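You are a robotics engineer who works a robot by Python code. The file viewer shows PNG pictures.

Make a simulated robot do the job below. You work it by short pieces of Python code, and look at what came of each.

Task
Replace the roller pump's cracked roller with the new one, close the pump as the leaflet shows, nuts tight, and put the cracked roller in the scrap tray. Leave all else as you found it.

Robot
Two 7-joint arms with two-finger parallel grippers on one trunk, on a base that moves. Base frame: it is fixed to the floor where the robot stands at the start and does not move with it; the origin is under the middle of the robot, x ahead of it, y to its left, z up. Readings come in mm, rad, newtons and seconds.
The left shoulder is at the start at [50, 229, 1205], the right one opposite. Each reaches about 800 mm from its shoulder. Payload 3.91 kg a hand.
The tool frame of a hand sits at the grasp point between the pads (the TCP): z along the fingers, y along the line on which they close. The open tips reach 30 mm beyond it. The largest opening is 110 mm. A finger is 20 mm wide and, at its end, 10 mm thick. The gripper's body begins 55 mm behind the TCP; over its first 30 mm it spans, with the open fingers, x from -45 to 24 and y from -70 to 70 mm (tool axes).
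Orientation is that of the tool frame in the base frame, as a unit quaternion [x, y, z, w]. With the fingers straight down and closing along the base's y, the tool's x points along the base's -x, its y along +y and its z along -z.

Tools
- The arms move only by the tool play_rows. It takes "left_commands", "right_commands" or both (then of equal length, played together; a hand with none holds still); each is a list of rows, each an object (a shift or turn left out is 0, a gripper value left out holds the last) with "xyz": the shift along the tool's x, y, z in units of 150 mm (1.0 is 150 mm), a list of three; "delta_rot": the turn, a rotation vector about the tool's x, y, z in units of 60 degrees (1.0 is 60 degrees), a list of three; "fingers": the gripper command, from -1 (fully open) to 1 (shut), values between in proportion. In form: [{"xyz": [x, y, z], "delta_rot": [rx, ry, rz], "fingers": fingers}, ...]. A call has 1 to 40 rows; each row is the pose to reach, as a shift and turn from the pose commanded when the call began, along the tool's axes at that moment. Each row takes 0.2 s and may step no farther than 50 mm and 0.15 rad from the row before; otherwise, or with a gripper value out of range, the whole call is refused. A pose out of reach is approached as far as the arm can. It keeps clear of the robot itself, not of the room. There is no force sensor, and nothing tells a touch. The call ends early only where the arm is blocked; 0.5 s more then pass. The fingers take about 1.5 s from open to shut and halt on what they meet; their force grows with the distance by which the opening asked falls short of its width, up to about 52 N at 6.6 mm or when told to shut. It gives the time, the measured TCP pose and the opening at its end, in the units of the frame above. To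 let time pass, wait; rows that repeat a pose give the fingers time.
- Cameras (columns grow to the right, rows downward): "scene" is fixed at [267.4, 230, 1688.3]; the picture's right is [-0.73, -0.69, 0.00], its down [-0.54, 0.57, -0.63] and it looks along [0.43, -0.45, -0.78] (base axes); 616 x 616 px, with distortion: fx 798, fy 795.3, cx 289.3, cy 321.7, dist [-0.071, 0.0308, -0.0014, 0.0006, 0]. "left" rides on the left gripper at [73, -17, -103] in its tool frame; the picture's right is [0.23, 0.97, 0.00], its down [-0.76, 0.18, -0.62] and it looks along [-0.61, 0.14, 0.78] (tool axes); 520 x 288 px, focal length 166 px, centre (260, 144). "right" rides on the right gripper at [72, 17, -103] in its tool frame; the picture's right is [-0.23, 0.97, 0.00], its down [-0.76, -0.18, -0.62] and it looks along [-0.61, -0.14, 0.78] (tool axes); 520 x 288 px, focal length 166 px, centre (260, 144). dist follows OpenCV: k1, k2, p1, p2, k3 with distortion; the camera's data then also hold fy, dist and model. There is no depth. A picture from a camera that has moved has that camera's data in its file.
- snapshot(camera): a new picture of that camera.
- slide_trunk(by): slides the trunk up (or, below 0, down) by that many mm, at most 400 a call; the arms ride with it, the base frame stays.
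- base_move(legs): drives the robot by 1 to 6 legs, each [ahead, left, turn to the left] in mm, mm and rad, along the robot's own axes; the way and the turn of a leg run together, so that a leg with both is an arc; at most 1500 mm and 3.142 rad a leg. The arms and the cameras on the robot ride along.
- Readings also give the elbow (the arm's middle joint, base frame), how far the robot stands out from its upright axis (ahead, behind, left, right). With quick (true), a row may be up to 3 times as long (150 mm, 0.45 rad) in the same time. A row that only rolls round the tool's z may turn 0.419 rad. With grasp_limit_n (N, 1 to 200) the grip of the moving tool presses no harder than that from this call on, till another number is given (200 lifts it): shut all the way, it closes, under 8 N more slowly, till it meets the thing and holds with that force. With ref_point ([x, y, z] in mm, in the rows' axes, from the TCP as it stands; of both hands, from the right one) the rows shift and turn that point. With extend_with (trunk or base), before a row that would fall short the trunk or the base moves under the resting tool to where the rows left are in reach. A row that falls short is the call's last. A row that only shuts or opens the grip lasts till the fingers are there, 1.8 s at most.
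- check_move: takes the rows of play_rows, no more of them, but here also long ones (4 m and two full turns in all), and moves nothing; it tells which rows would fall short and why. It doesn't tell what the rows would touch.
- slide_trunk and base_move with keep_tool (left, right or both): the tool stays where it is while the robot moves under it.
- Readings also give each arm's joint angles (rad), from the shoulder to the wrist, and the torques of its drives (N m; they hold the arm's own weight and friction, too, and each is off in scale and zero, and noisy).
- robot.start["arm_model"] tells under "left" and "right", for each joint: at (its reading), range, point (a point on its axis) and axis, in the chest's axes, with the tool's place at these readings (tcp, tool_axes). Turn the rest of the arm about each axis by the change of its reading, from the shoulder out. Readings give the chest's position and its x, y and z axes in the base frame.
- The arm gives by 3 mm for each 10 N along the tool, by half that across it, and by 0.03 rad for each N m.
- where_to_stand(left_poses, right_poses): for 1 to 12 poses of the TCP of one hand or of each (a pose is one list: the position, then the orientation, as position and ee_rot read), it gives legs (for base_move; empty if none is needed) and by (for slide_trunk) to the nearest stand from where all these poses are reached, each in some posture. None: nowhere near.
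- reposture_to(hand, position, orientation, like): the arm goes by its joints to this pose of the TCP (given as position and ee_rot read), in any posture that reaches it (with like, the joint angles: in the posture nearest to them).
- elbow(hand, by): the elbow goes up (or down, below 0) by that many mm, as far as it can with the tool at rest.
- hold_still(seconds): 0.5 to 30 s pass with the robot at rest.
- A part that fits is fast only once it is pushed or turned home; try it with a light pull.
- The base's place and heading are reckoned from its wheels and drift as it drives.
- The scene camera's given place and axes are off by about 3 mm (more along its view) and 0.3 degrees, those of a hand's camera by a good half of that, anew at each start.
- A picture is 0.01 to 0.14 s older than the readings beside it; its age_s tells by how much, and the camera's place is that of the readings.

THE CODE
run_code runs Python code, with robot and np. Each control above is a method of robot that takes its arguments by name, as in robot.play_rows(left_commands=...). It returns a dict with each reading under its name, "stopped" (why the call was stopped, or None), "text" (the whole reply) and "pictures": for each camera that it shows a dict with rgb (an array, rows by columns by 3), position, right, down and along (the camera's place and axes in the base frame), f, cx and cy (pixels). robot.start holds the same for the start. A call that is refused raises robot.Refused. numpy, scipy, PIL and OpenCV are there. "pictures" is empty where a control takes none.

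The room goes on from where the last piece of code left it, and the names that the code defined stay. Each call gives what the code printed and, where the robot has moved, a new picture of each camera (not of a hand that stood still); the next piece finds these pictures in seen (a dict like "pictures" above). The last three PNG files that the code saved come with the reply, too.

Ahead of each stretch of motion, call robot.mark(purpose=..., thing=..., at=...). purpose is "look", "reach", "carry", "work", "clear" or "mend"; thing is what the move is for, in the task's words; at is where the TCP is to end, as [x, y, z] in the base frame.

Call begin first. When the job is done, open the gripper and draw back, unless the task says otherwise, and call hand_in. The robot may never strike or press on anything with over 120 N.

Request:
begin()

```text
The code runs in /workdir/runs/start0.
t: 0.0
left_position: [515.7, 154.6, 1154.5]
left_ee_rot: [0.0, 1.0, -0.001, -0.001]
left_width: 110.3
left_joint angles: [2.066, 0.506, -1.892, 1.4, -1.136, 1.583, -2.316]
left_joint torques: [15.51, 1.84, 6.45, -3.3, 0.04, 0.03, -0.15]
left_elbow: [298.5, 363.2, 1331.1]
right_position: [354.1, -218.4, 1121.5]
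right_ee_rot: [0.0, 1.0, 0.0, -0.001]
right_width: 110.1
right_joint angles: [1.408, 0.937, -0.99, 2.161, -1.391, 1.997, -1.908]
right_joint torques: [10.68, 0.84, 7.04, -0.75, -0.26, 0.01, -0.04]
right_elbow: [245.5, -470.7, 1181.9]
trunk travel left (down, up): [-425.0, 78.0]
robot x, y, heading: [-0.4, -1.4, 0.0]
stands out: [565.0, 295.0, 434.0, 538.0]
chest position: [0.6, 0.6, 1205.2]
chest axes: [[1.0, 0.0, 0.0], [0.0, 1.0, 0.0], [0.0, 0.0, 1.0]]
at 0 s; pictures: scene, right, left
```

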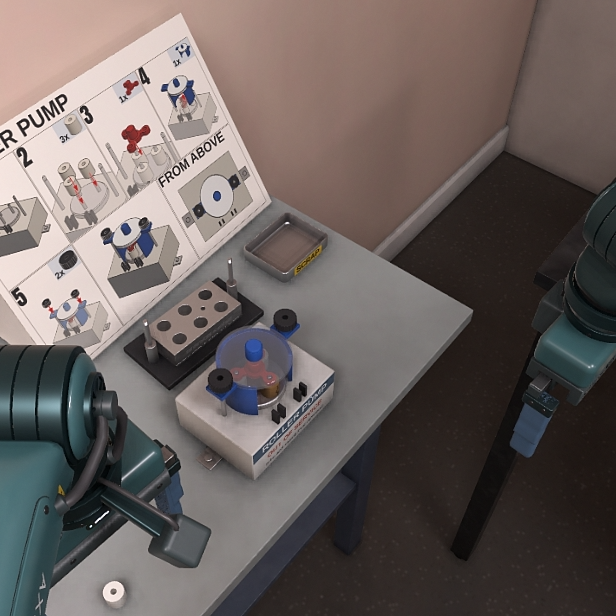

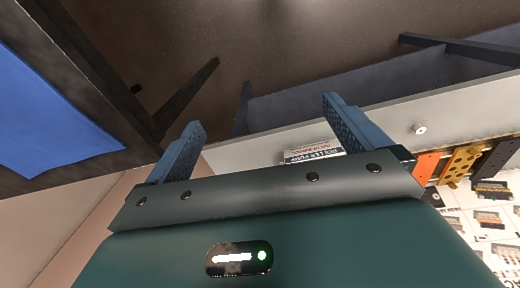

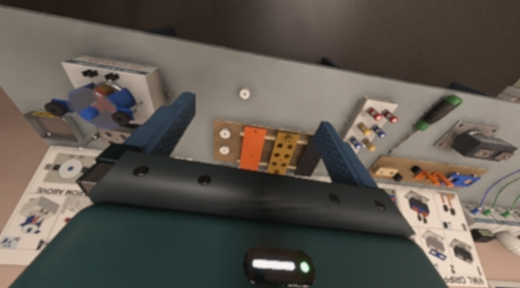

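```python
from PIL import Image
import numpy as np, cv2, json
print(robot.start.keys())
P=robot.start['pictures']
for k in P: print(k,{a:b for a,b in P[k].items() if a!='rgb'})
print(robot.start['arm_model'])
def crop(p,box,s,name):
    im=Image.fromarray(p['rgb'] if isinstance(p,dict) else p).crop(box)
    im=im.resize((im.width*s,im.height*s),Image.LANCZOS); im.save(name)
crop(P['scene'],(0,0,290,370),4,'a.png')
crop(P['scene'],(110,200,360,490),4,'b.png')
crop(P['left'],(0,0,520,288),3,'c.png')
```

```text
dict_keys(['stopped', 'text', 't', 'left_position', 'left_ee_rot', 'left_width', 'left_joint angles', 'left_joint torques', 'left_elbow', 'right_position', 'right_ee_rot', 'right_width', 'right_joint angles', 'right_joint torques', 'right_elbow', 'trunk travel left (down, up)', 'robot x, y, heading', 'stands out', 'chest position', 'chest axes', 'pictures', 'arm_model'])
scene {'position': array([ 267.4,  230. , 1688.3]), 'right': array([-0.7275, -0.6861,  0.    ]), 'down': array([-0.5354,  0.5678, -0.6253]), 'along': array([ 0.429 , -0.4549, -0.7804]), 'f': 798.0, 'cx': 289.3, 'cy': 321.7, 'fy': 795.3, 'dist': array([-0.071 ,  0.0308, -0.0014,  0.0006,  0.    ]), 'model': 'radial', 'age_s': 0.064}
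right {'position': array([ 283.4, -201.5, 1224.5]), 'right': array([2.267e-01, 9.740e-01, 9.000e-04]), 'down': array([ 0.7609, -0.1777,  0.6239]), 'along': array([ 0.6079, -0.1407, -0.7814]), 'f': 166.1, 'cx': 260.0, 'cy': 144.0, 'age_s': 0.015}
left {'position': array([ 442.8,  137.5, 1258.5]), 'right': array([-0.2284,  0.9735, -0.0022]), 'down': array([0.7627, 0.1804, 0.621 ]), 'along': array([ 0.6051,  0.1402, -0.7838]), 'f': 166.1, 'cx': 260.0, 'cy': 144.0, 'age_s': 0.025}
{'left': {'at': [2.06612, 0.50667, -1.89246, 1.39888, -1.13586, 1.58319, -2.31675], 'range': [[-1.15192, 2.96706], [-0.40143, 2.56563], [-2.56563, 2.56563], [0.03491, 2.51327], [-2.86234, 2.86234], [-2.00713, 2.00713], [-3.00197, 3.00197]], 'point': [[50.0, 164.6, 0.0], [50.0, 229.0, 0.0], [121.5, 274.1, 38.7], [299.6, 362.8, 127.7], [378.0, 304.7, 137.3], [516.4, 154.9, 139.8], [516.4, 154.8, 84.8]], 'axis': [[0.0, -1.0, 0.0], [-0.4753, 0.0, 0.8798], [-0.7693, -0.4852, -0.4156], [0.316, 0.2765, -0.9076], [-0.6786, 0.7344, -0.0126], [0.7344, 0.6787, -0.0019], [0.0013, 0.0014, 1.0]], 'slides': [False, False, False, False, False, False, False], 'tcp': [516.2, 154.6, -50.2], 'tool_axes': [[-1.0, 0.0, 0.0013], [0.0, 1.0, -0.0014], [-0.0013, -0.0014, -1.0]]}, 'right': {'at': [1.40935, 0.93742, -0.9896, 2.16124, -1.39173, 1.99631, -1.90712], 'range': [[-1.15192, 2.96706], [-0.40143, 2.56563], [-2.56563, 2.56563], [0.03491, 2.51327], [-2.86234, 2.86234], [-2.00713, 2.00713], [-3.00197, 3.00197]], 'point': [[50.0, -164.6, 0.0], [50.0, -229.0, 0.0], [104.3, -304.0, -8.8], [246.2, -469.0, -20.8], [293.1, -394.3, 22.1], [354.4, -219.0, 106.4], [354.4, -218.9, 51.4]], 'axis': [[0.0, -1.0, 0.0], [-0.1608, 0.0, -0.987], [0.5842, -0.806, -0.0951], [-0.3025, -0.325, 0.8961], [0.3004, 0.8597, 0.4132], [-0.944, 0.33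, -0.0001], [0.0003, 0.0003, -1.0]], 'slides': [False, False, False, False, False, False, False], 'tcp': [354.4, -218.9, -83.6], 'tool_axes': [[-1.0, 0.0, -0.0003], [0.0, 1.0, 0.0003], [0.0003, 0.0003, -1.0]]}}
at 0 s; pictures: a.png, b.png, c.png
```

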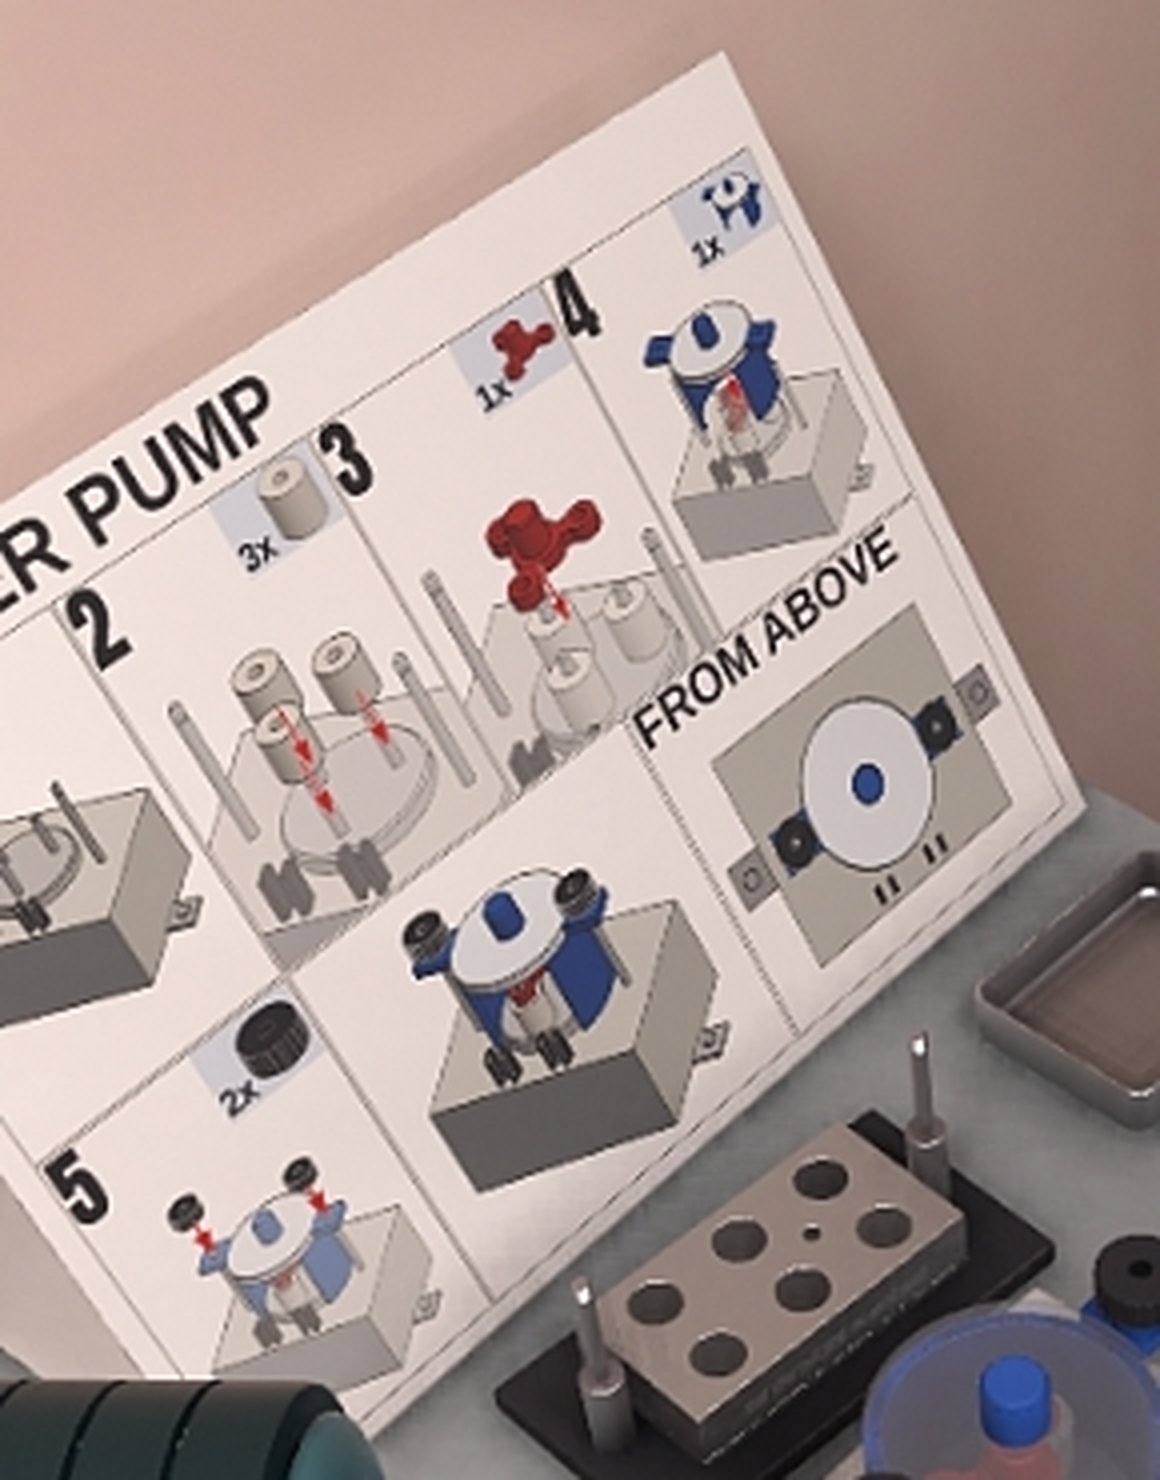

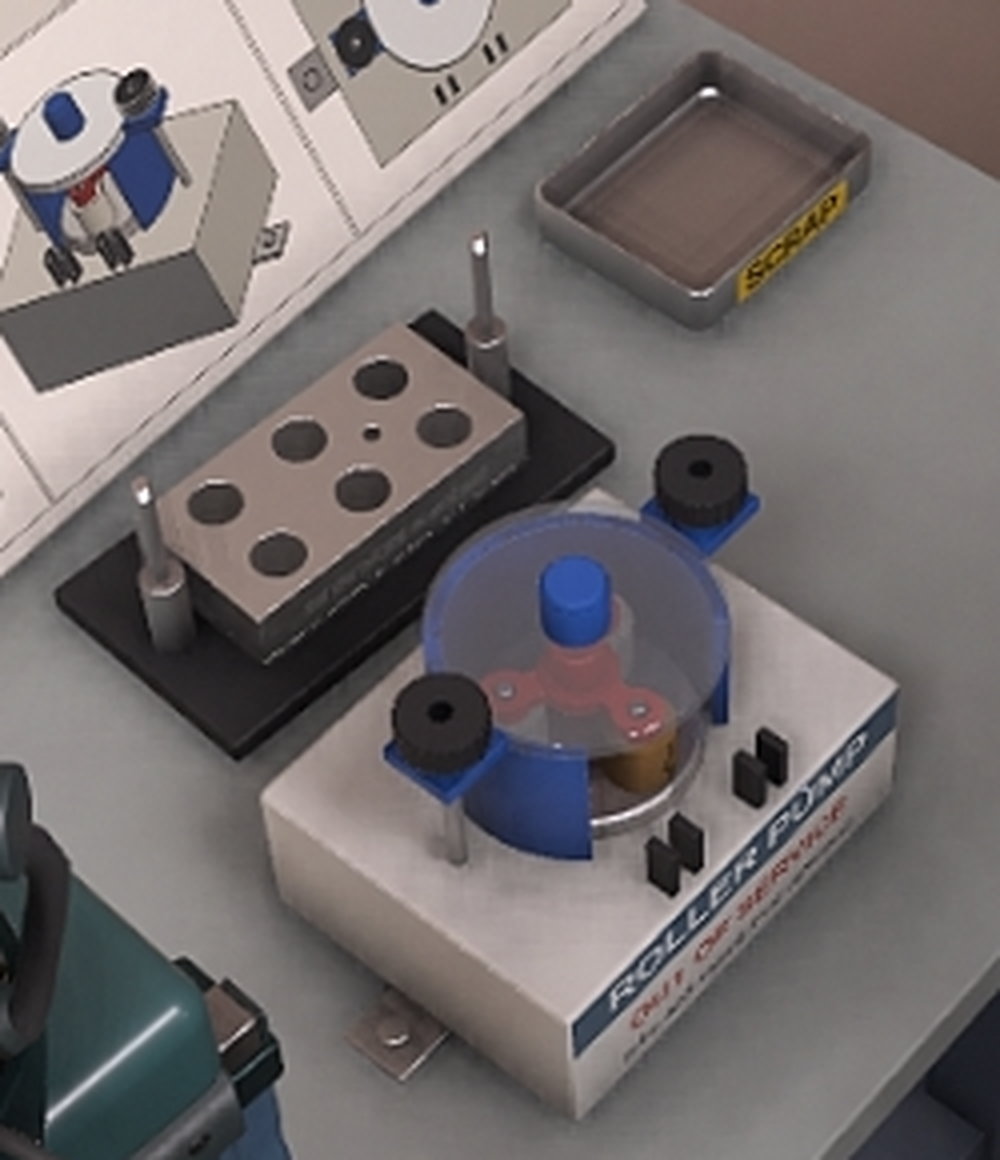

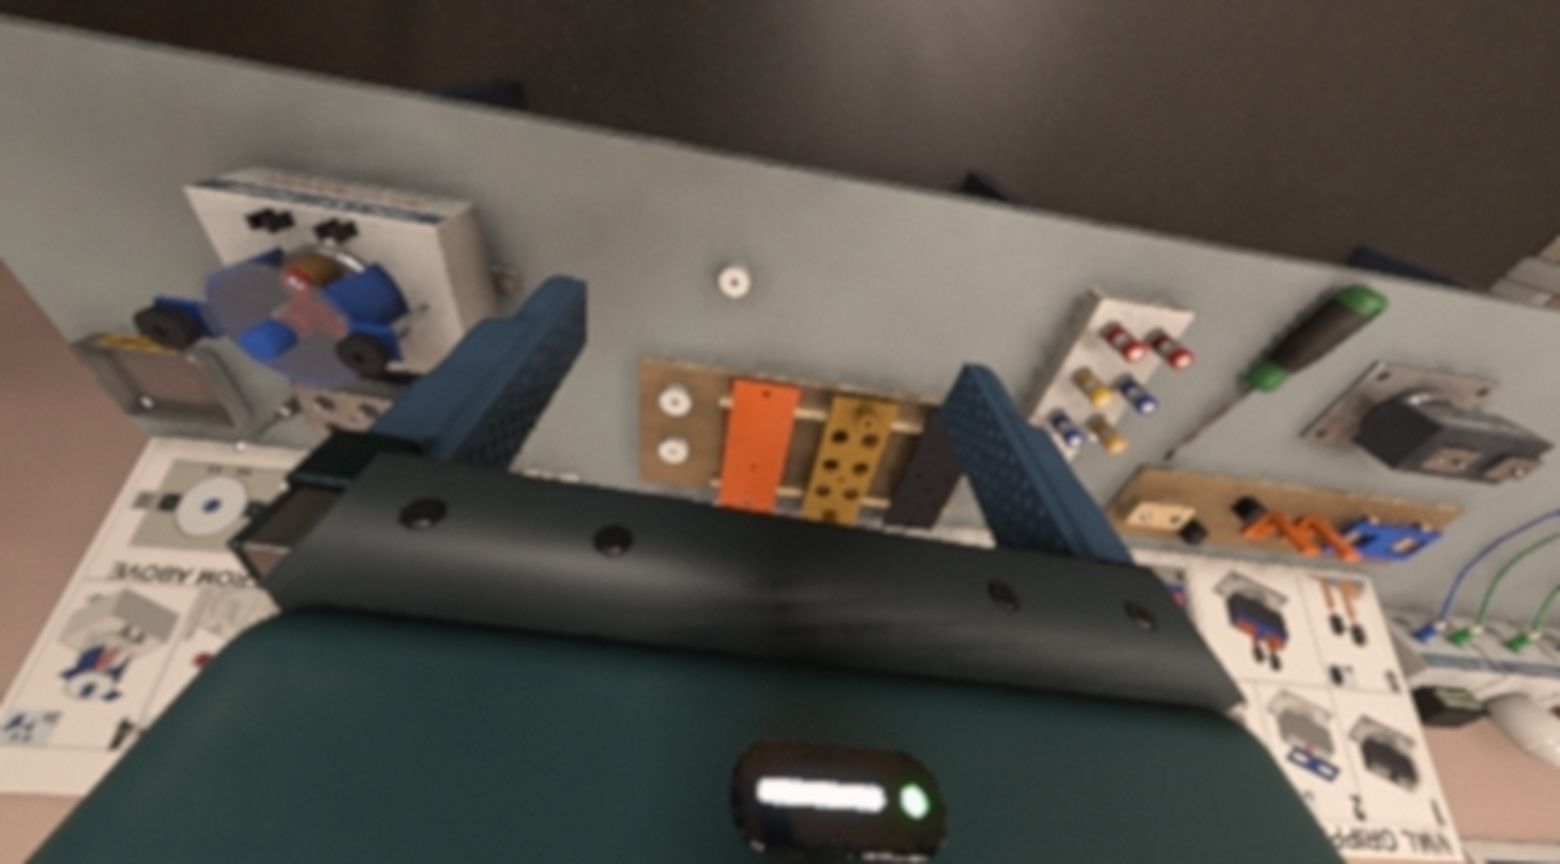

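```python
from scipy.spatial.transform import Rotation as Rot
from scipy.optimize import least_squares
def camR(p):
    M=np.array([p['right'],p['down'],p['along']],float)
    u,s,vt=np.linalg.svd(M); return u@vt
def K(p): return np.array([[p['f'],0,p['cx']],[0,p.get('fy',p['f']),p['cy']],[0,0,1.]])
def D(p): return np.array(p.get('dist',np.zeros(5)),float)
def ray(p,uv):
    n=cv2.undistortPoints(np.array([[uv]],float),K(p),D(p))[0,0]
    d=camR(p).T@np.array([n[0],n[1],1.]); return np.array(p['position'],float),d/np.linalg.norm(d)
def proj(p,X):
    X=np.atleast_2d(np.array(X,float)); Y=(X-p['position'])@camR(p).T
    uv,_=cv2.projectPoints(Y,np.zeros(3),np.zeros(3),K(p),D(p)); return uv[:,0].squeeze()
def onz(p,uv,z):
    o,d=ray(p,uv); return o+d*(z-o[2])/d[2]
def tri(obs):
    A=np.zeros((3,3));b=np.zeros(3)
    for p,uv in obs:
        o,d=ray(p,uv);M=np.eye(3)-np.outer(d,d);A+=M;b+=M@o
    X=np.linalg.solve(A,b)
    return X.round(1),[ (proj(p,X)-uv).round(1).tolist() for p,uv in obs]
def snap(cam,n=6):
    ims=[]
    for i in range(n):
        r=robot.snapshot(camera=cam); p=r['pictures'][cam]; ims.append(p['rgb'].astype(float))
    p=dict(p); p['rgb']=np.clip(np.mean(ims,0),0,255).round().astype(np.uint8); return p
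from PIL import ImageDraw
def zoom(p,box,s,name,grid=10,gamma=1.0,pts=None,lines=None):
    a=p['rgb']
    if gamma!=1: a=(255*(a/255.)**gamma).astype(np.uint8)
    im=Image.fromarray(a).crop(box); im=im.resize((im.width*s,im.height*s),Image.BICUBIC)
    d=ImageDraw.Draw(im)
    T=lambda u,v:((u-box[0]+.5)*s,(v-box[1]+.5)*s)
    if grid:
        for u in range(-(-box[0]//grid)*grid,box[2],grid):
            x=T(u,0)[0]; d.line([x,0,x,8],fill=(255,255,0)); d.text((x+2,8),str(u),fill=(255,255,0))
        for v in range(-(-box[1]//grid)*grid,box[3],grid):
            y=T(0,v)[1]; d.line([0,y,8,y],fill=(255,255,0)); d.text((10,y-5),str(v),fill=(255,255,0))
    if pts is not None:
        for u,v in np.atleast_2d(pts):
            x,y=T(u,v); d.ellipse([x-2,y-2,x+2,y+2],fill=(0,255,0))
    if lines is not None:
        for L in lines:
            d.line([T(u,v) for u,v in L],fill=(0,255,0))
    im.save(name)
S0=snap('scene',8); L0=snap('left',8); R0=snap('right',8)
zoom(S0,(195,295,315,435),9,'a.png')
zoom(L0,(30,45,190,155),8,'b.png')
zoom(R0,(260,100,460,190),7,'c.png')
```

```text
at 0 s; pictures: a.png, b.png, c.png
```

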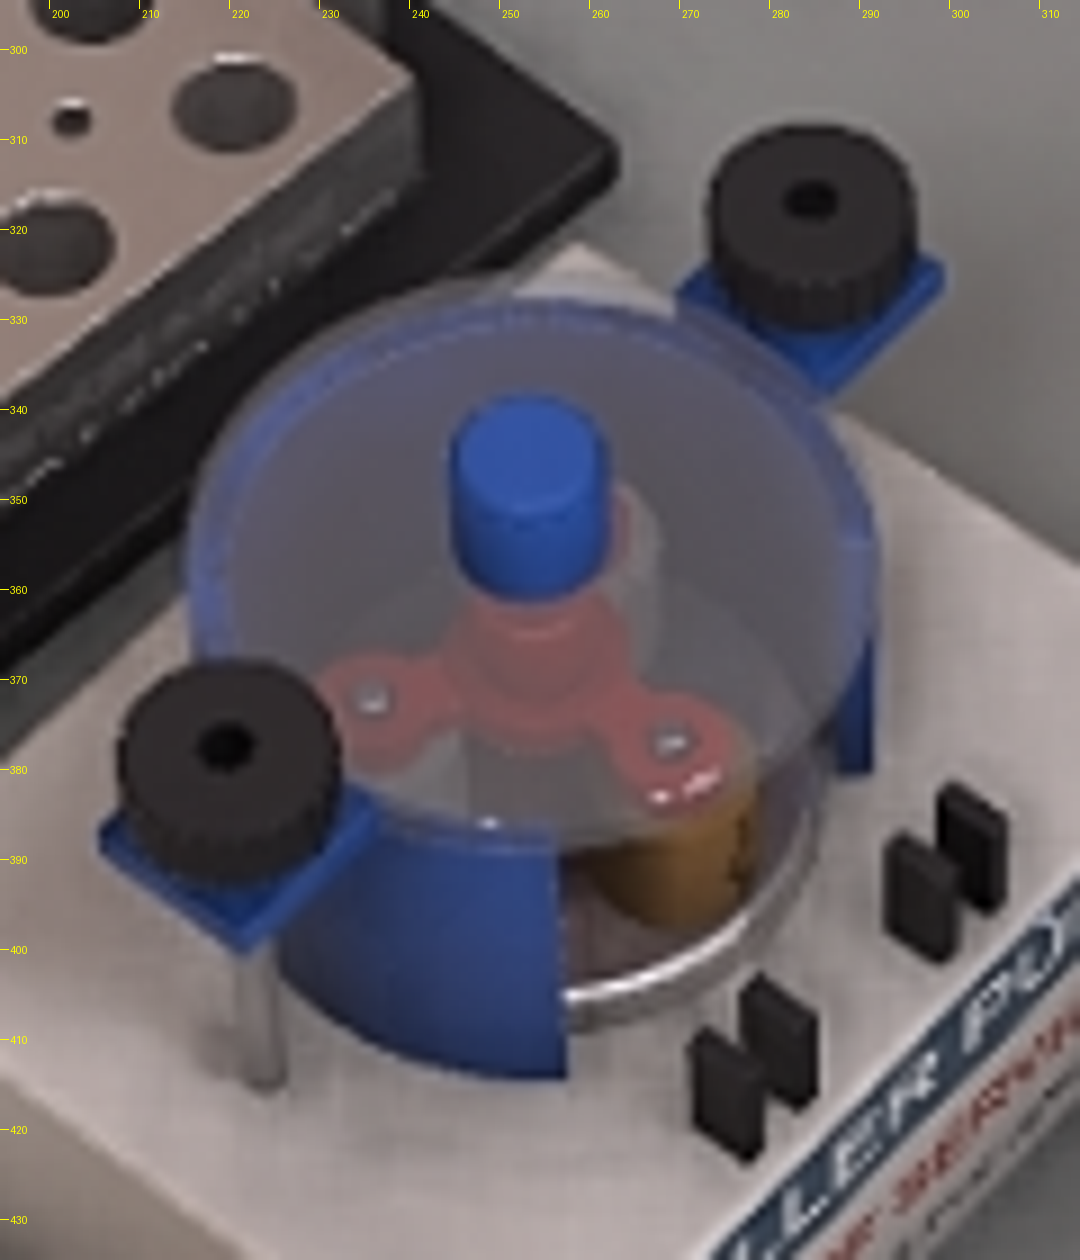

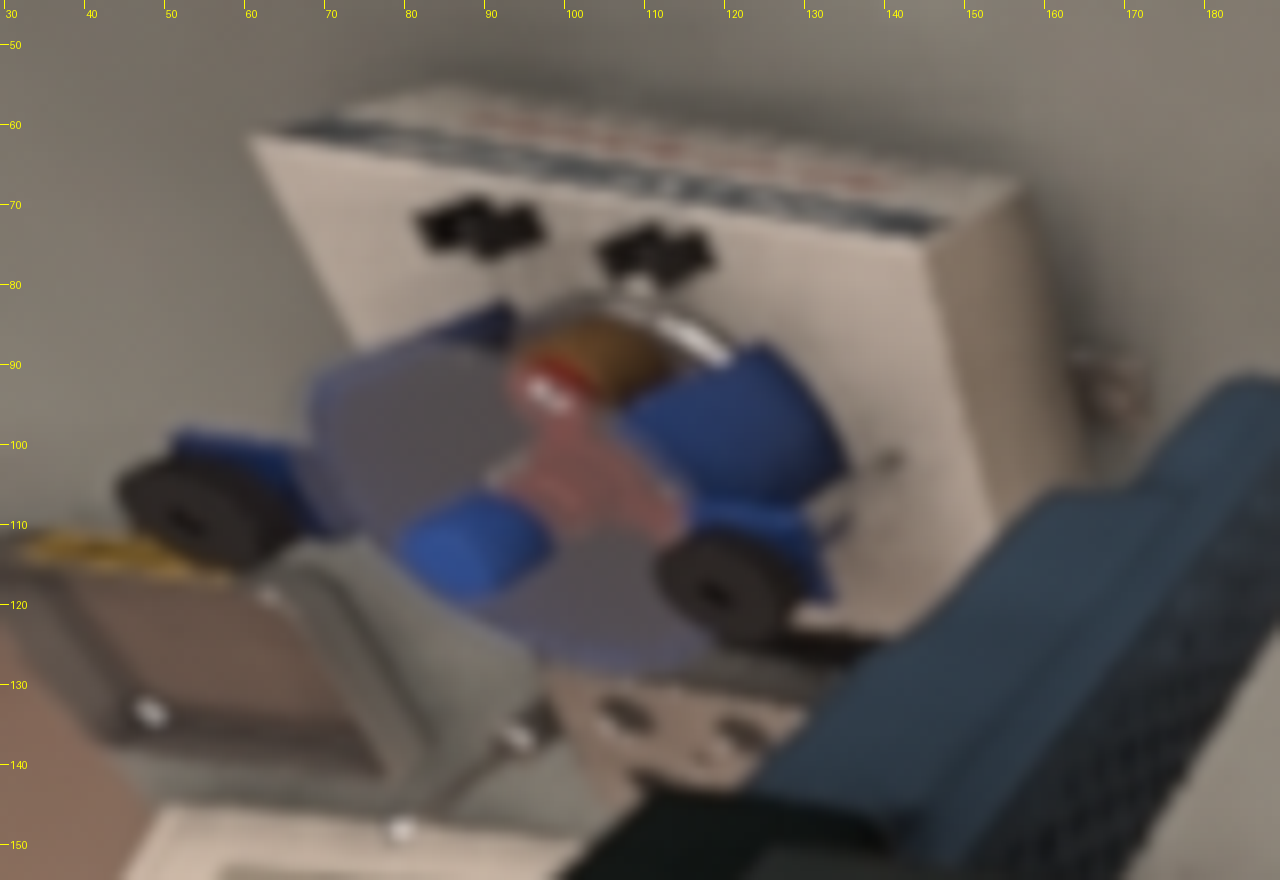

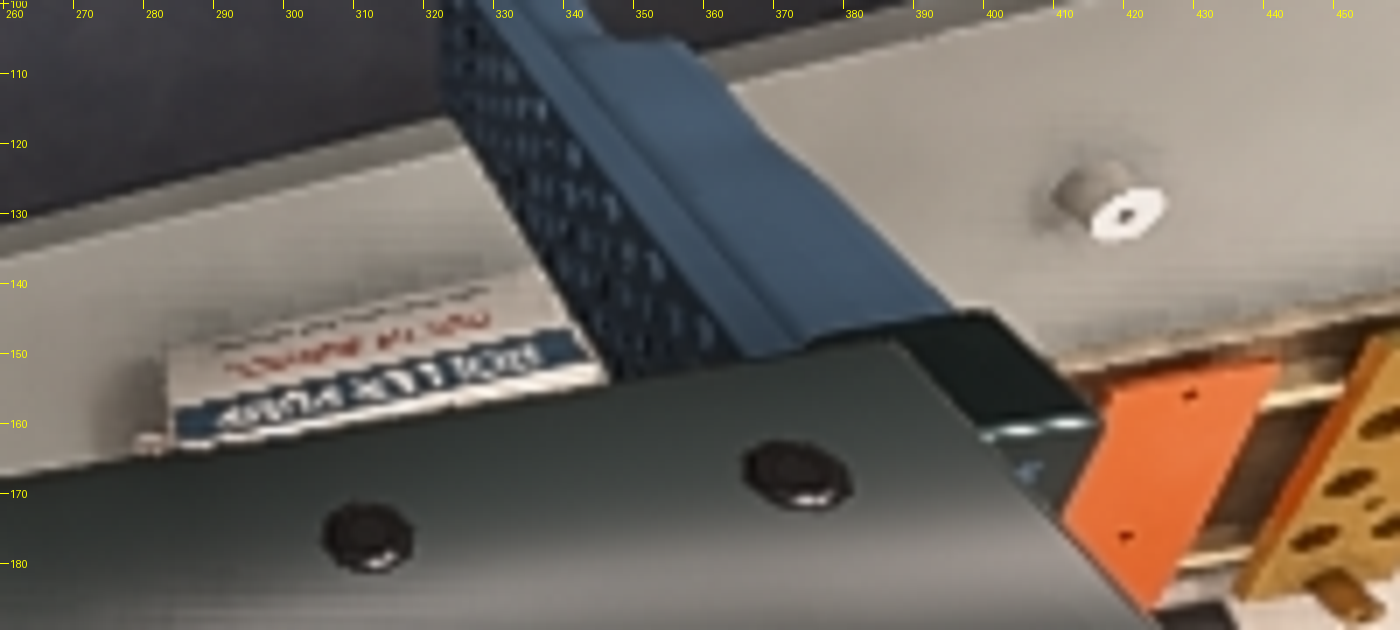

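```python
zoom(S0,(90,565,140,616),12,'a.png')
zoom(L0,(230,80,260,110),16,'b.png')
print('nutL',tri([(S0,(219.5,377.5)),(L0,(118.7,118.6))]))
print('nutR',tri([(S0,(284.6,316.7)),(L0,(52.6,109.3))]))
print('knob',tri([(S0,(253.2,345)),(L0,(84.7,114.5))]))
print('new',tri([(S0,(113.5,591.5)),(L0,(244.5,93.7)),(R0,(420.4,130.3))]))
print('box corner FR top',tri([(S0,(334.3,372)),(L0,(60.3,61.5)),(R0,(284,163.5))]))
print('box corner FL top',tri([(S0,(252.7,455.3)),(L0,(144.5,74.8)),(R0,(345,153))]))
print('box corner FL bot',tri([(S0,(254.5,479)),(L0,(157.5,66.5))]))
print('post R',tri([(S0,(229.7,260)),(L0,(79.7,148))]))
print('tray',tri([(S0,(286.8,222.8)),(L0,(48.4,133.5))]))
```

```text
nutL (array([ 637.2,  -62. , 1013. ]), [[2.9, 1.0], [1.1, 1.7]])
nutR (array([ 646.8, -168.4, 1008.3]), [[2.3, 1.2], [0.9, 1.7]])
knob (array([ 641.3, -114.8, 1013.5]), [[2.6, 1.2], [1.0, 1.7]])
new (array([600.3, 138.9, 876.2]), [[2.7, -3.1], [1.3, 1.1], [0.2, -0.9]])
box corner FR top (array([ 600.1, -207.8,  917.1]), [[4.3, -3.5], [3.5, 1.0], [1.0, -0.2]])
box corner FL top (array([590.1, -58.6, 921.3]), [[3.0, -3.0], [1.4, 1.7], [0.8, -1.3]])
box corner FL bot (array([566.9, -34.4, 921. ]), [[0.6, 1.0], [-0.1, 0.6]])
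post R (array([ 786.9, -217.6,  959.2]), [[2.9, 0.7], [1.2, 1.3]])
tray (array([ 834.3, -370.4,  883.5]), [[2.2, 0.9], [0.9, 1.1]])
at 0 s; pictures: a.png, b.png
```

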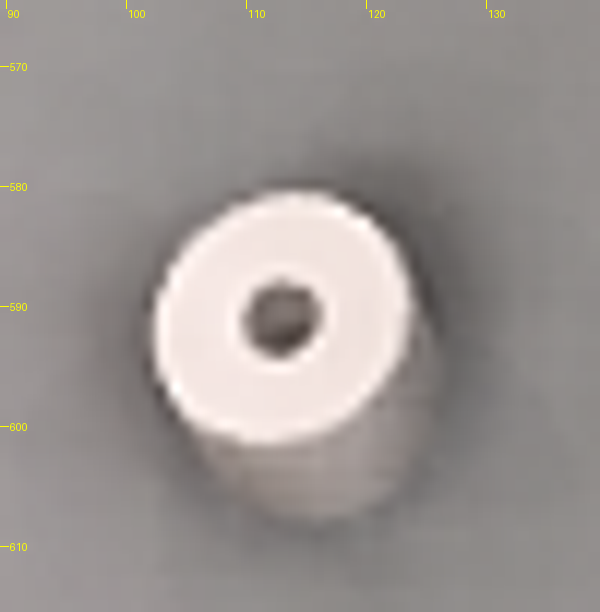

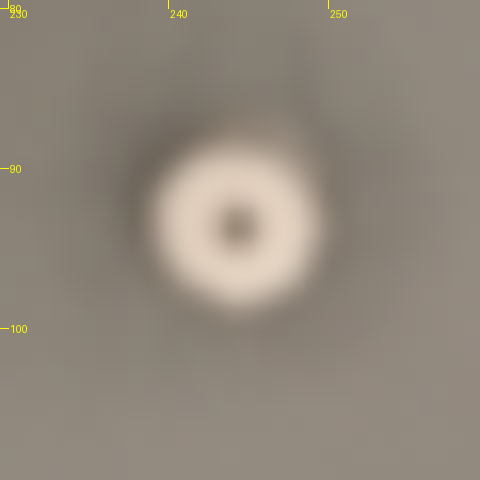

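```python
def rect(p,O,U,V,w,h,s,name,gamma=1):
    O,U,V=[np.array(a,float) for a in (O,U,V)]
    uu,vv=np.meshgrid(np.arange(int(w*s))/s,np.arange(int(h*s))/s)
    X=O+uu[...,None]*U+vv[...,None]*V
    uv=proj(p,X.reshape(-1,3)).reshape(*uu.shape,2).astype(np.float32)
    a=cv2.remap(p['rgb'],uv[...,0],uv[...,1],cv2.INTER_CUBIC)
    a=(255*(a/255.)**gamma).astype(np.uint8)
    if name: Image.fromarray(a).save(name)
    return a
src=np.float32([[180.5,13],[271,201],[93,358],[0,126]])
# leaflet homography from grid lines
src=np.float32([[187,37],[266,201],[46,346],[15,150]])
zoom(S0,(0,120,190,360),6,'a.png',grid=0)
rect(S0,[595,-50,925],np.array([10,-149,0])/149.3,[0,0,-1],170,90,7,'b.png')
rect(S0,[900,200,855],[0,-1,0],[-1,0,0],700,420,2,'c.png')
```

```text
at 0 s; pictures: a.png, b.png, c.png
```

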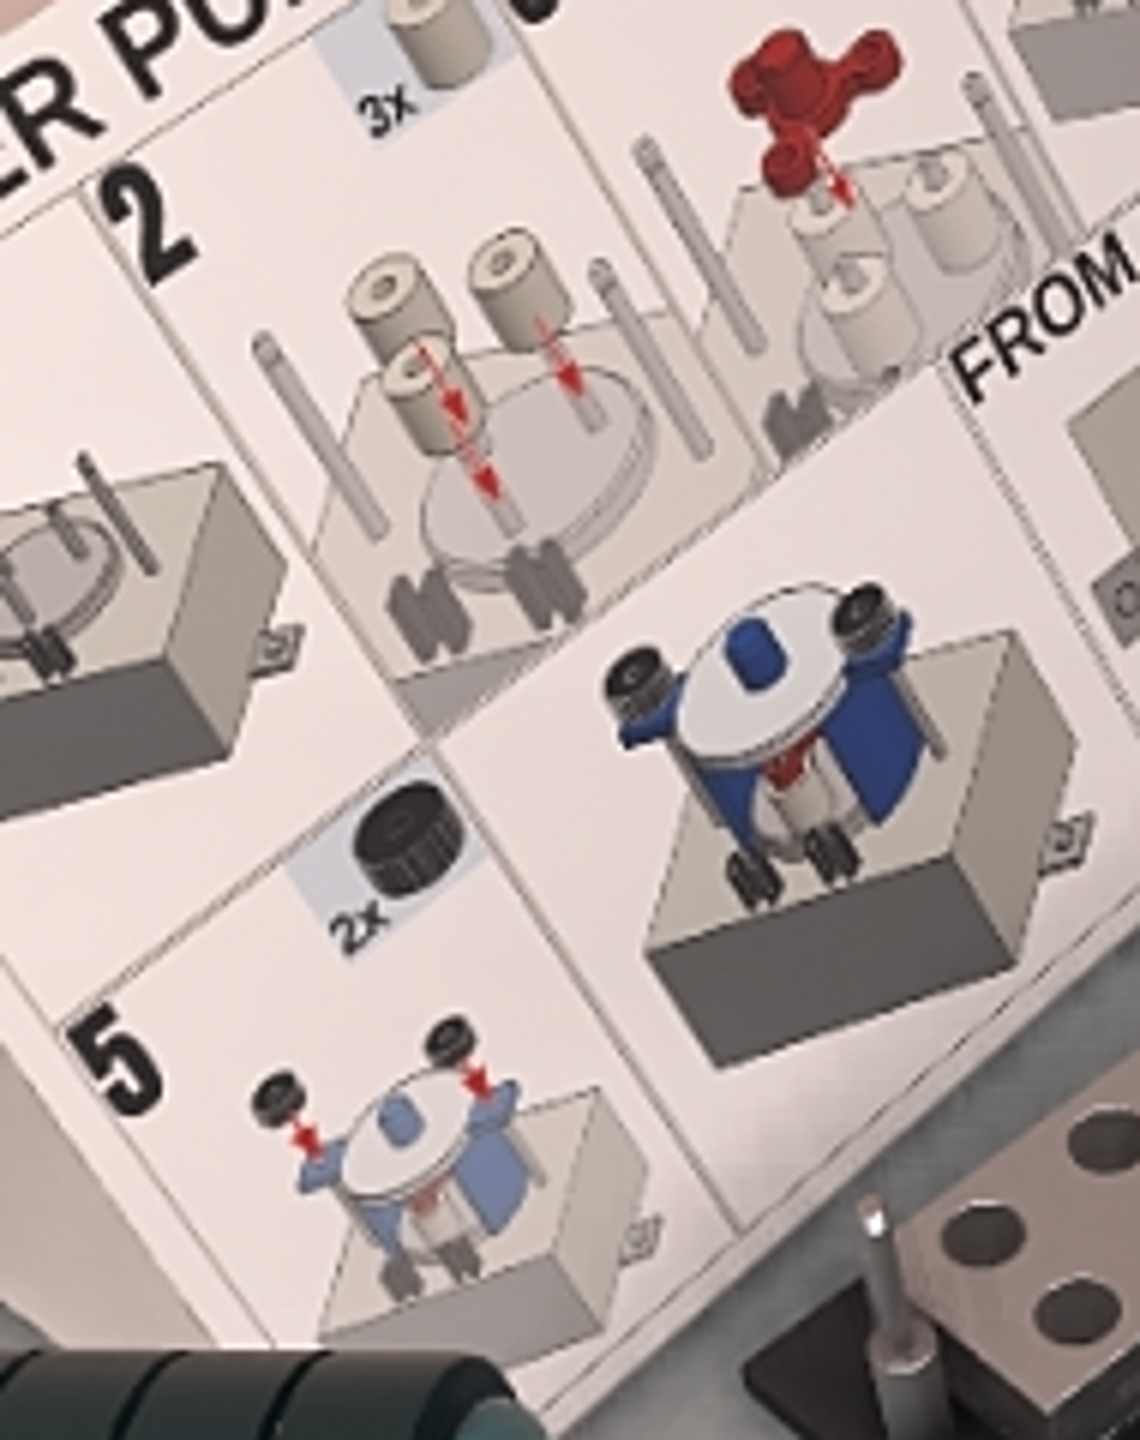

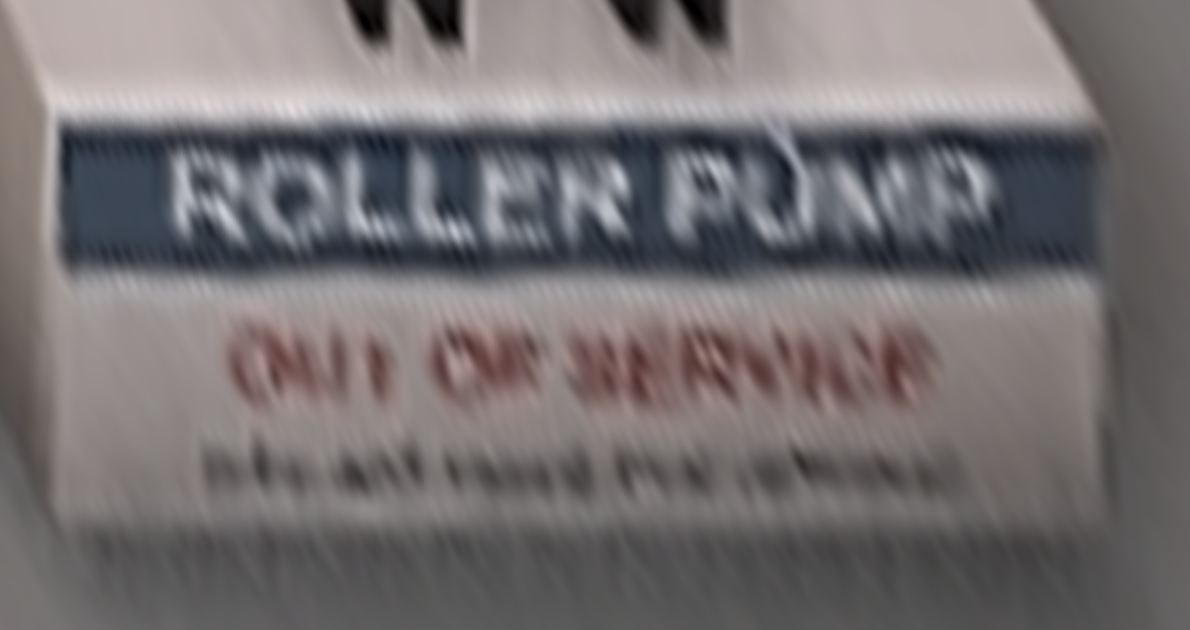

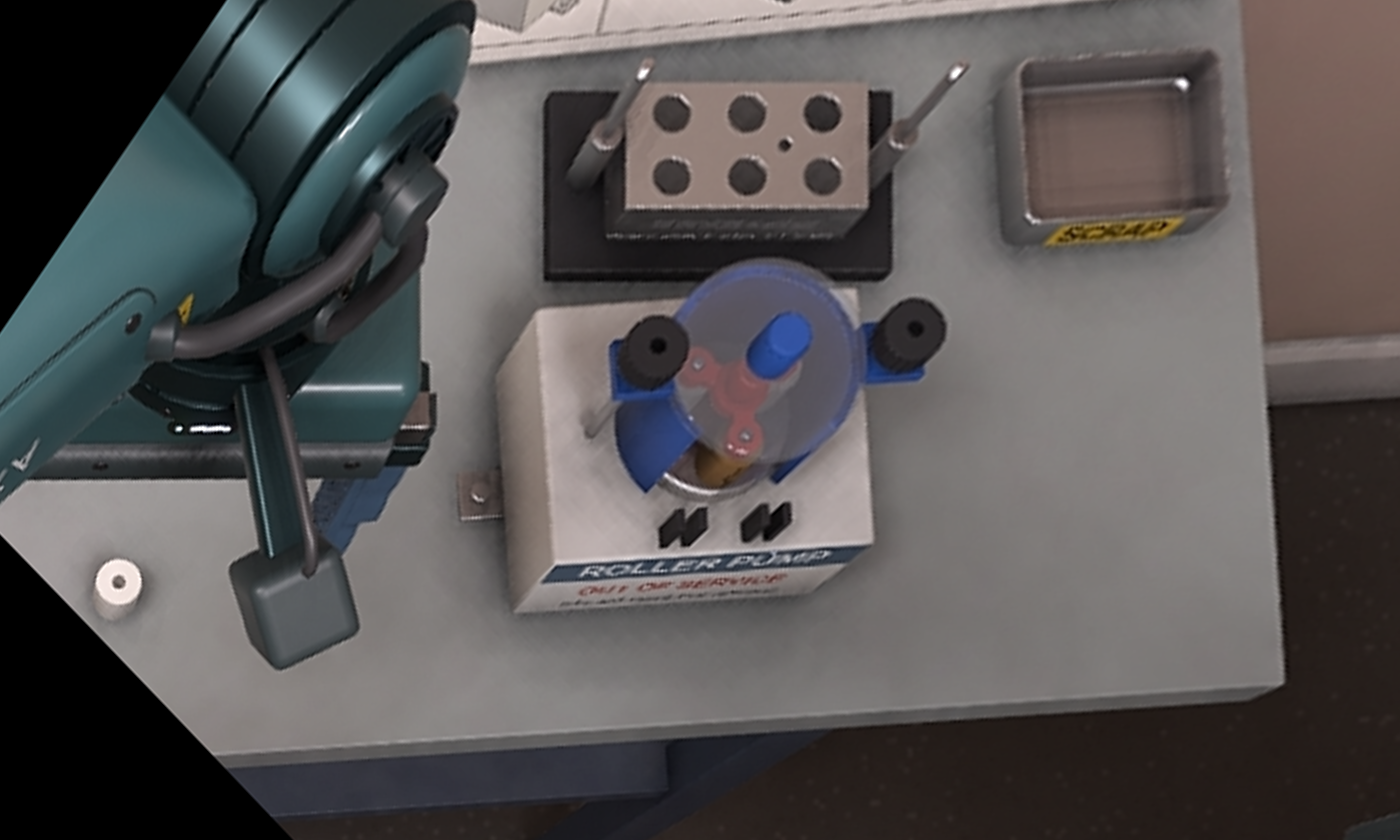

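```python
AM=robot.start['arm_model']
def Rdown(yaw): # tool frame, fingers down, turned by yaw (deg) about base z from the default
    return Rot.from_euler('z',yaw,degrees=True)*Rot.from_quat([0,1,0,0])
def pose(p,yaw): return list(map(float,p))+Rdown(yaw).as_quat().tolist()
Rp=[pose([637,-62,1032],0),pose([647,-168,1032],0),pose([641,-115,1120],4),pose([622,-115,970],4),pose([815,-345,900],0),pose([620,-300,890],0),pose([700,-290,890],0)]
Lp=[pose([600,139,895],0),pose([622,-115,970],4),pose([622,-115,1060],4)]
print(robot.where_to_stand(right_poses=Rp))
print(robot.where_to_stand(right_poses=Rp,left_poses=Lp))
print(robot.where_to_stand(right_poses=Rp+[pose([600,139,895],0)]))
def fk(h,q,chest):
    m=AM[h]; R=np.eye(3); t=np.zeros(3); pts=[]
    for i in range(7):
        a=np.array(m['axis'][i]);a/=np.linalg.norm(a);p=np.array(m['point'][i])
        pts.append(R@p+t+chest)
        Ri=Rot.from_rotvec(a*(q[i]-m['at'][i])).as_matrix()
        t=t+R@(p-Ri@p); R=R@Ri
    return R@np.array(m['tcp'])+t+chest, R@np.array(m['tool_axes']).T, np.array(pts)
print(fk('right',robot.start['right_joint angles'],np.array(robot.start['chest position'])))
zoom(R0,(0,0,520,288),3,'a.png',grid=0,gamma=0.6)
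zoom(S0,(300,150,616,616),3,'b.png',grid=0,gamma=0.6)
```

```text
{'stopped': None, 'text': 'legs: [[300.0, -75.0, 0.0]]\nby: 0.0', 'legs': [[300.0, -75.0, 0.0]], 'by': 0.0, 'pictures': {}}
{'stopped': None, 'text': 'legs: [[300.0, -75.0, 0.0]]\nby: 0.0', 'legs': [[300.0, -75.0, 0.0]], 'by': 0.0, 'pictures': {}}
{'stopped': None, 'text': 'legs: [[300.0, 0.0, 0.0]]\nby: 0.0', 'legs': [[300.0, 0.0, 0.0]], 'by': 0.0, 'pictures': {}}
(array([ 354.74164244, -218.27703749, 1121.09929339]), array([[-9.99996380e-01, -1.41960594e-03, -2.30549002e-03],
       [-1.41917866e-03,  9.99999013e-01, -2.25987074e-04],
       [ 2.30580837e-03, -2.22714541e-04, -9.99997407e-01]]), array([[  50.6       , -164.        , 1205.2       ],
       [  50.6       , -228.4       , 1205.2       ],
       [ 104.91914897, -303.37688984, 1196.32159673],
       [ 246.87358627, -468.31464795, 1184.1116139 ],
       [ 293.83084916, -393.59949112, 1226.92248636],
       [ 355.23667291, -218.27703361, 1311.09867481],
       [ 355.09332589, -218.20597181, 1256.09881661]]))
at 0 s; pictures: scene, a.png, b.png
```

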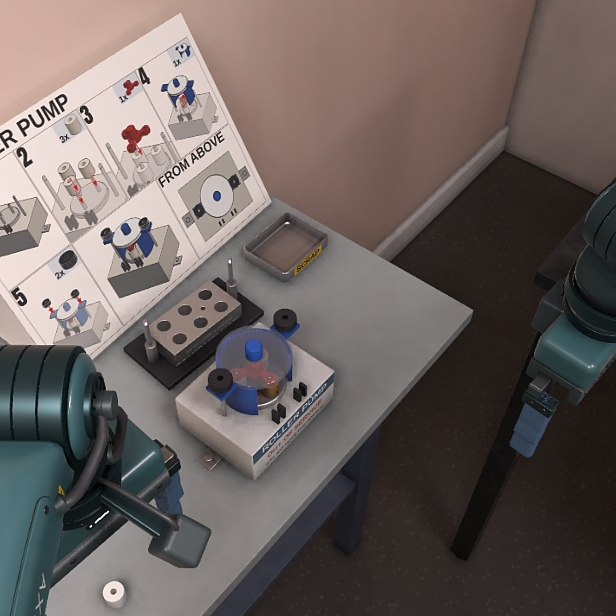

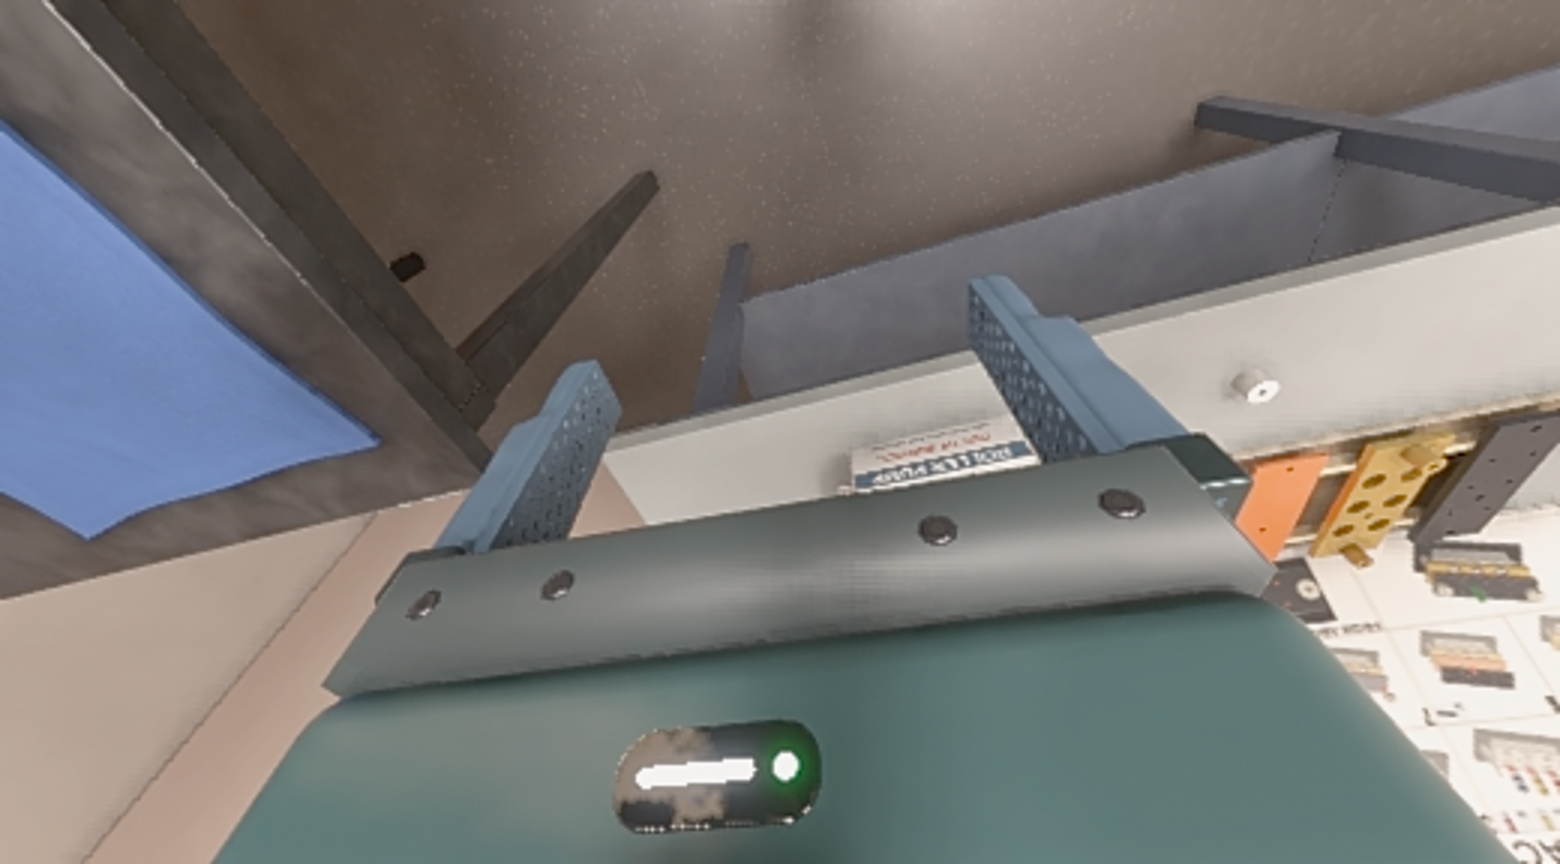

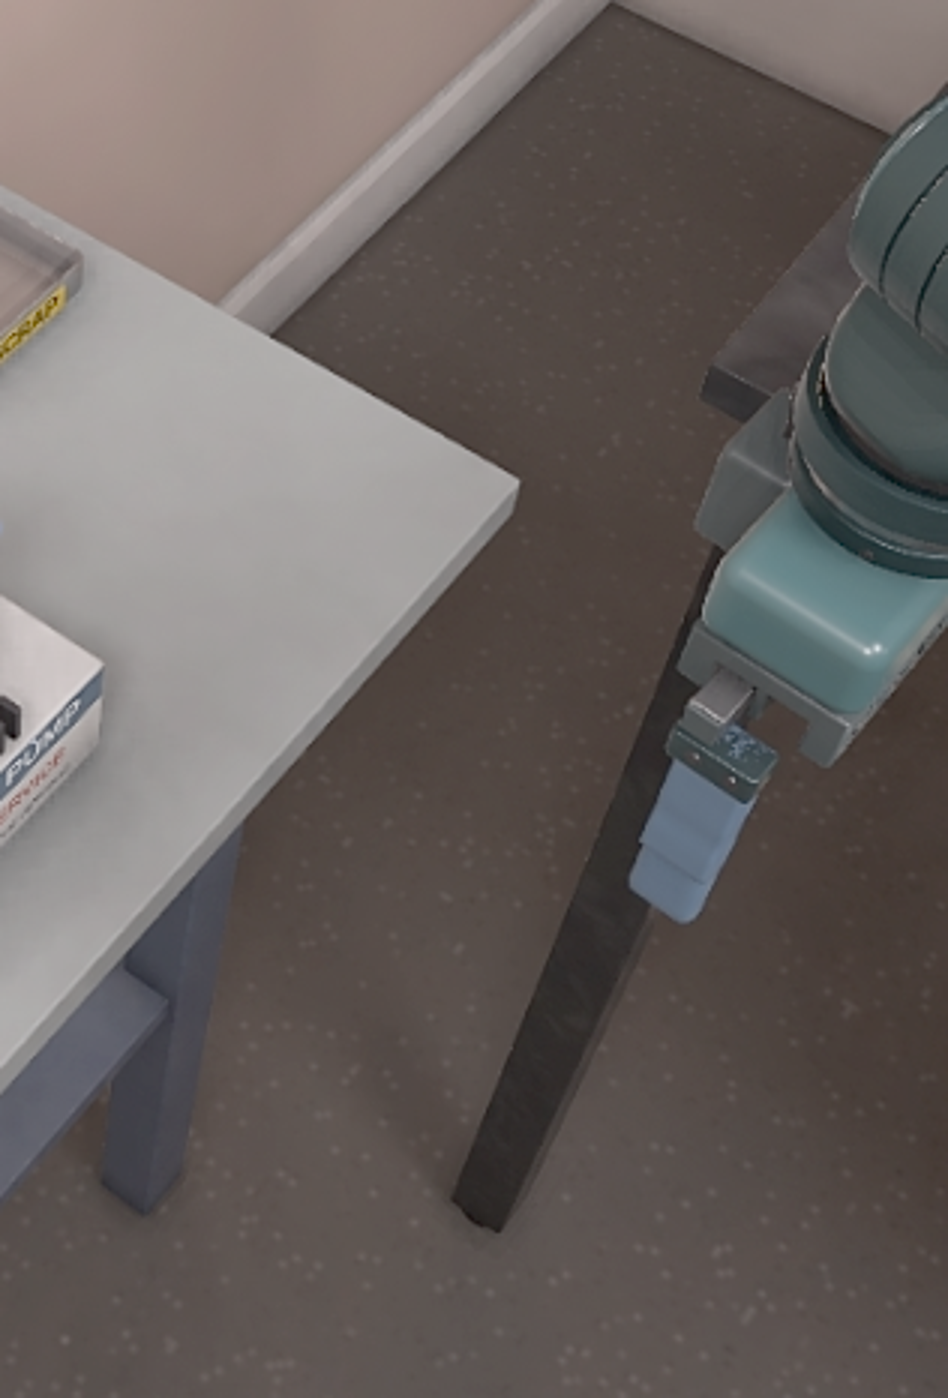

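```python
robot.mark(purpose="reach",thing="the roller pump's nuts",at=[564,-218,1121])
r=robot.base_move(legs=[[210,0,0]])
print(r['text'])
last=r
```

```text
t: 1.9
left_position: [724.7, 159.8, 1155.4]
left_ee_rot: [-0.005, 1.0, -0.001, -0.001]
left_width: 110.3
left_joint angles: [2.066, 0.506, -1.892, 1.4, -1.136, 1.583, -2.316]
left_joint torques: [14.96, 2.12, 6.14, -3.04, 0.09, 0.06, -0.18]
left_elbow: [506.3, 370.5, 1332.1]
right_position: [565.6, -215.3, 1121.2]
right_ee_rot: [-0.005, 1.0, 0.0, 0.0]
right_width: 110.1
right_joint angles: [1.41, 0.937, -0.99, 2.161, -1.391, 1.997, -1.908]
right_joint torques: [10.71, 1.25, 7.44, -0.81, -0.26, 0.03, -0.06]
right_elbow: [459.7, -465.2, 1184.9]
trunk travel left (down, up): [-425.0, 78.0]
robot x, y, heading: [207.8, 1.5, 0.008]
stands out: [565.0, 295.0, 434.0, 538.0]
chest position: [209.6, 0.1, 1205.3]
chest axes: [[0.9999, 0.0103, -0.0007], [-0.0103, 0.9999, 0.0], [0.0007, 0.0, 1.0]]
at 2 s; pictures: scene, right, left
```

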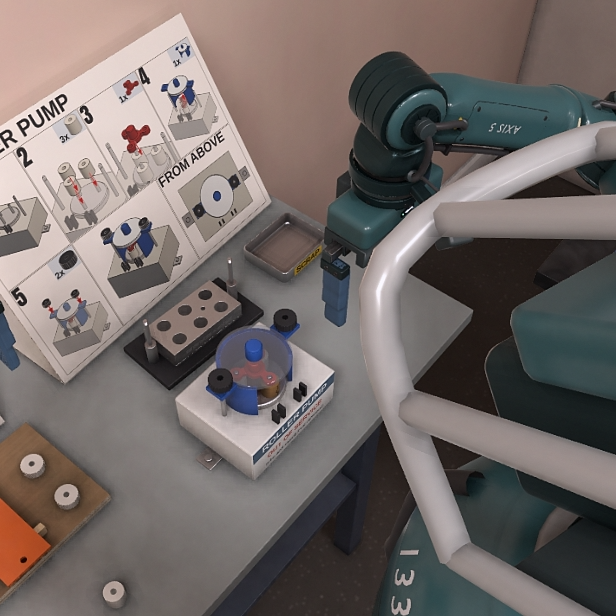

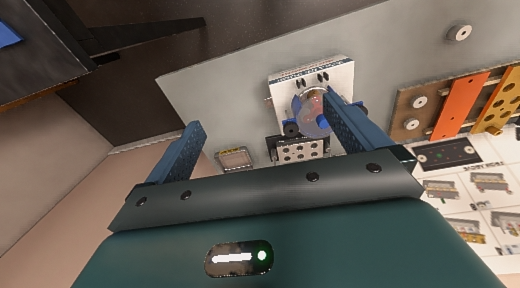

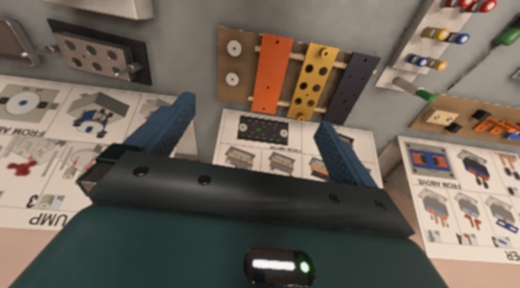

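```python
S1=snap('scene',8); L1=snap('left',8); R1=snap('right',8)
r=robot.snapshot(camera='right'); print(r['text']); print({a:b for a,b in R1.items() if a!='rgb'})
zoom(R1,(255,45,385,175),9,'a.png',gamma=0.8)
zoom(S1,(115,240,345,485),5,'b.png',gamma=0.8)
zoom(L1,(0,0,170,100),8,'c.png',gamma=0.8)
```

```text
taken
{'position': array([ 493.5, -197.6, 1224.6]), 'right': array([2.189e-01, 9.758e-01, 4.000e-04]), 'down': array([ 0.7622, -0.1712,  0.6242]), 'along': array([ 0.6092, -0.1364, -0.7812]), 'f': 166.1, 'cx': 260.0, 'cy': 144.0, 'age_s': 0.026}
at 2 s; pictures: a.png, b.png, c.png
```

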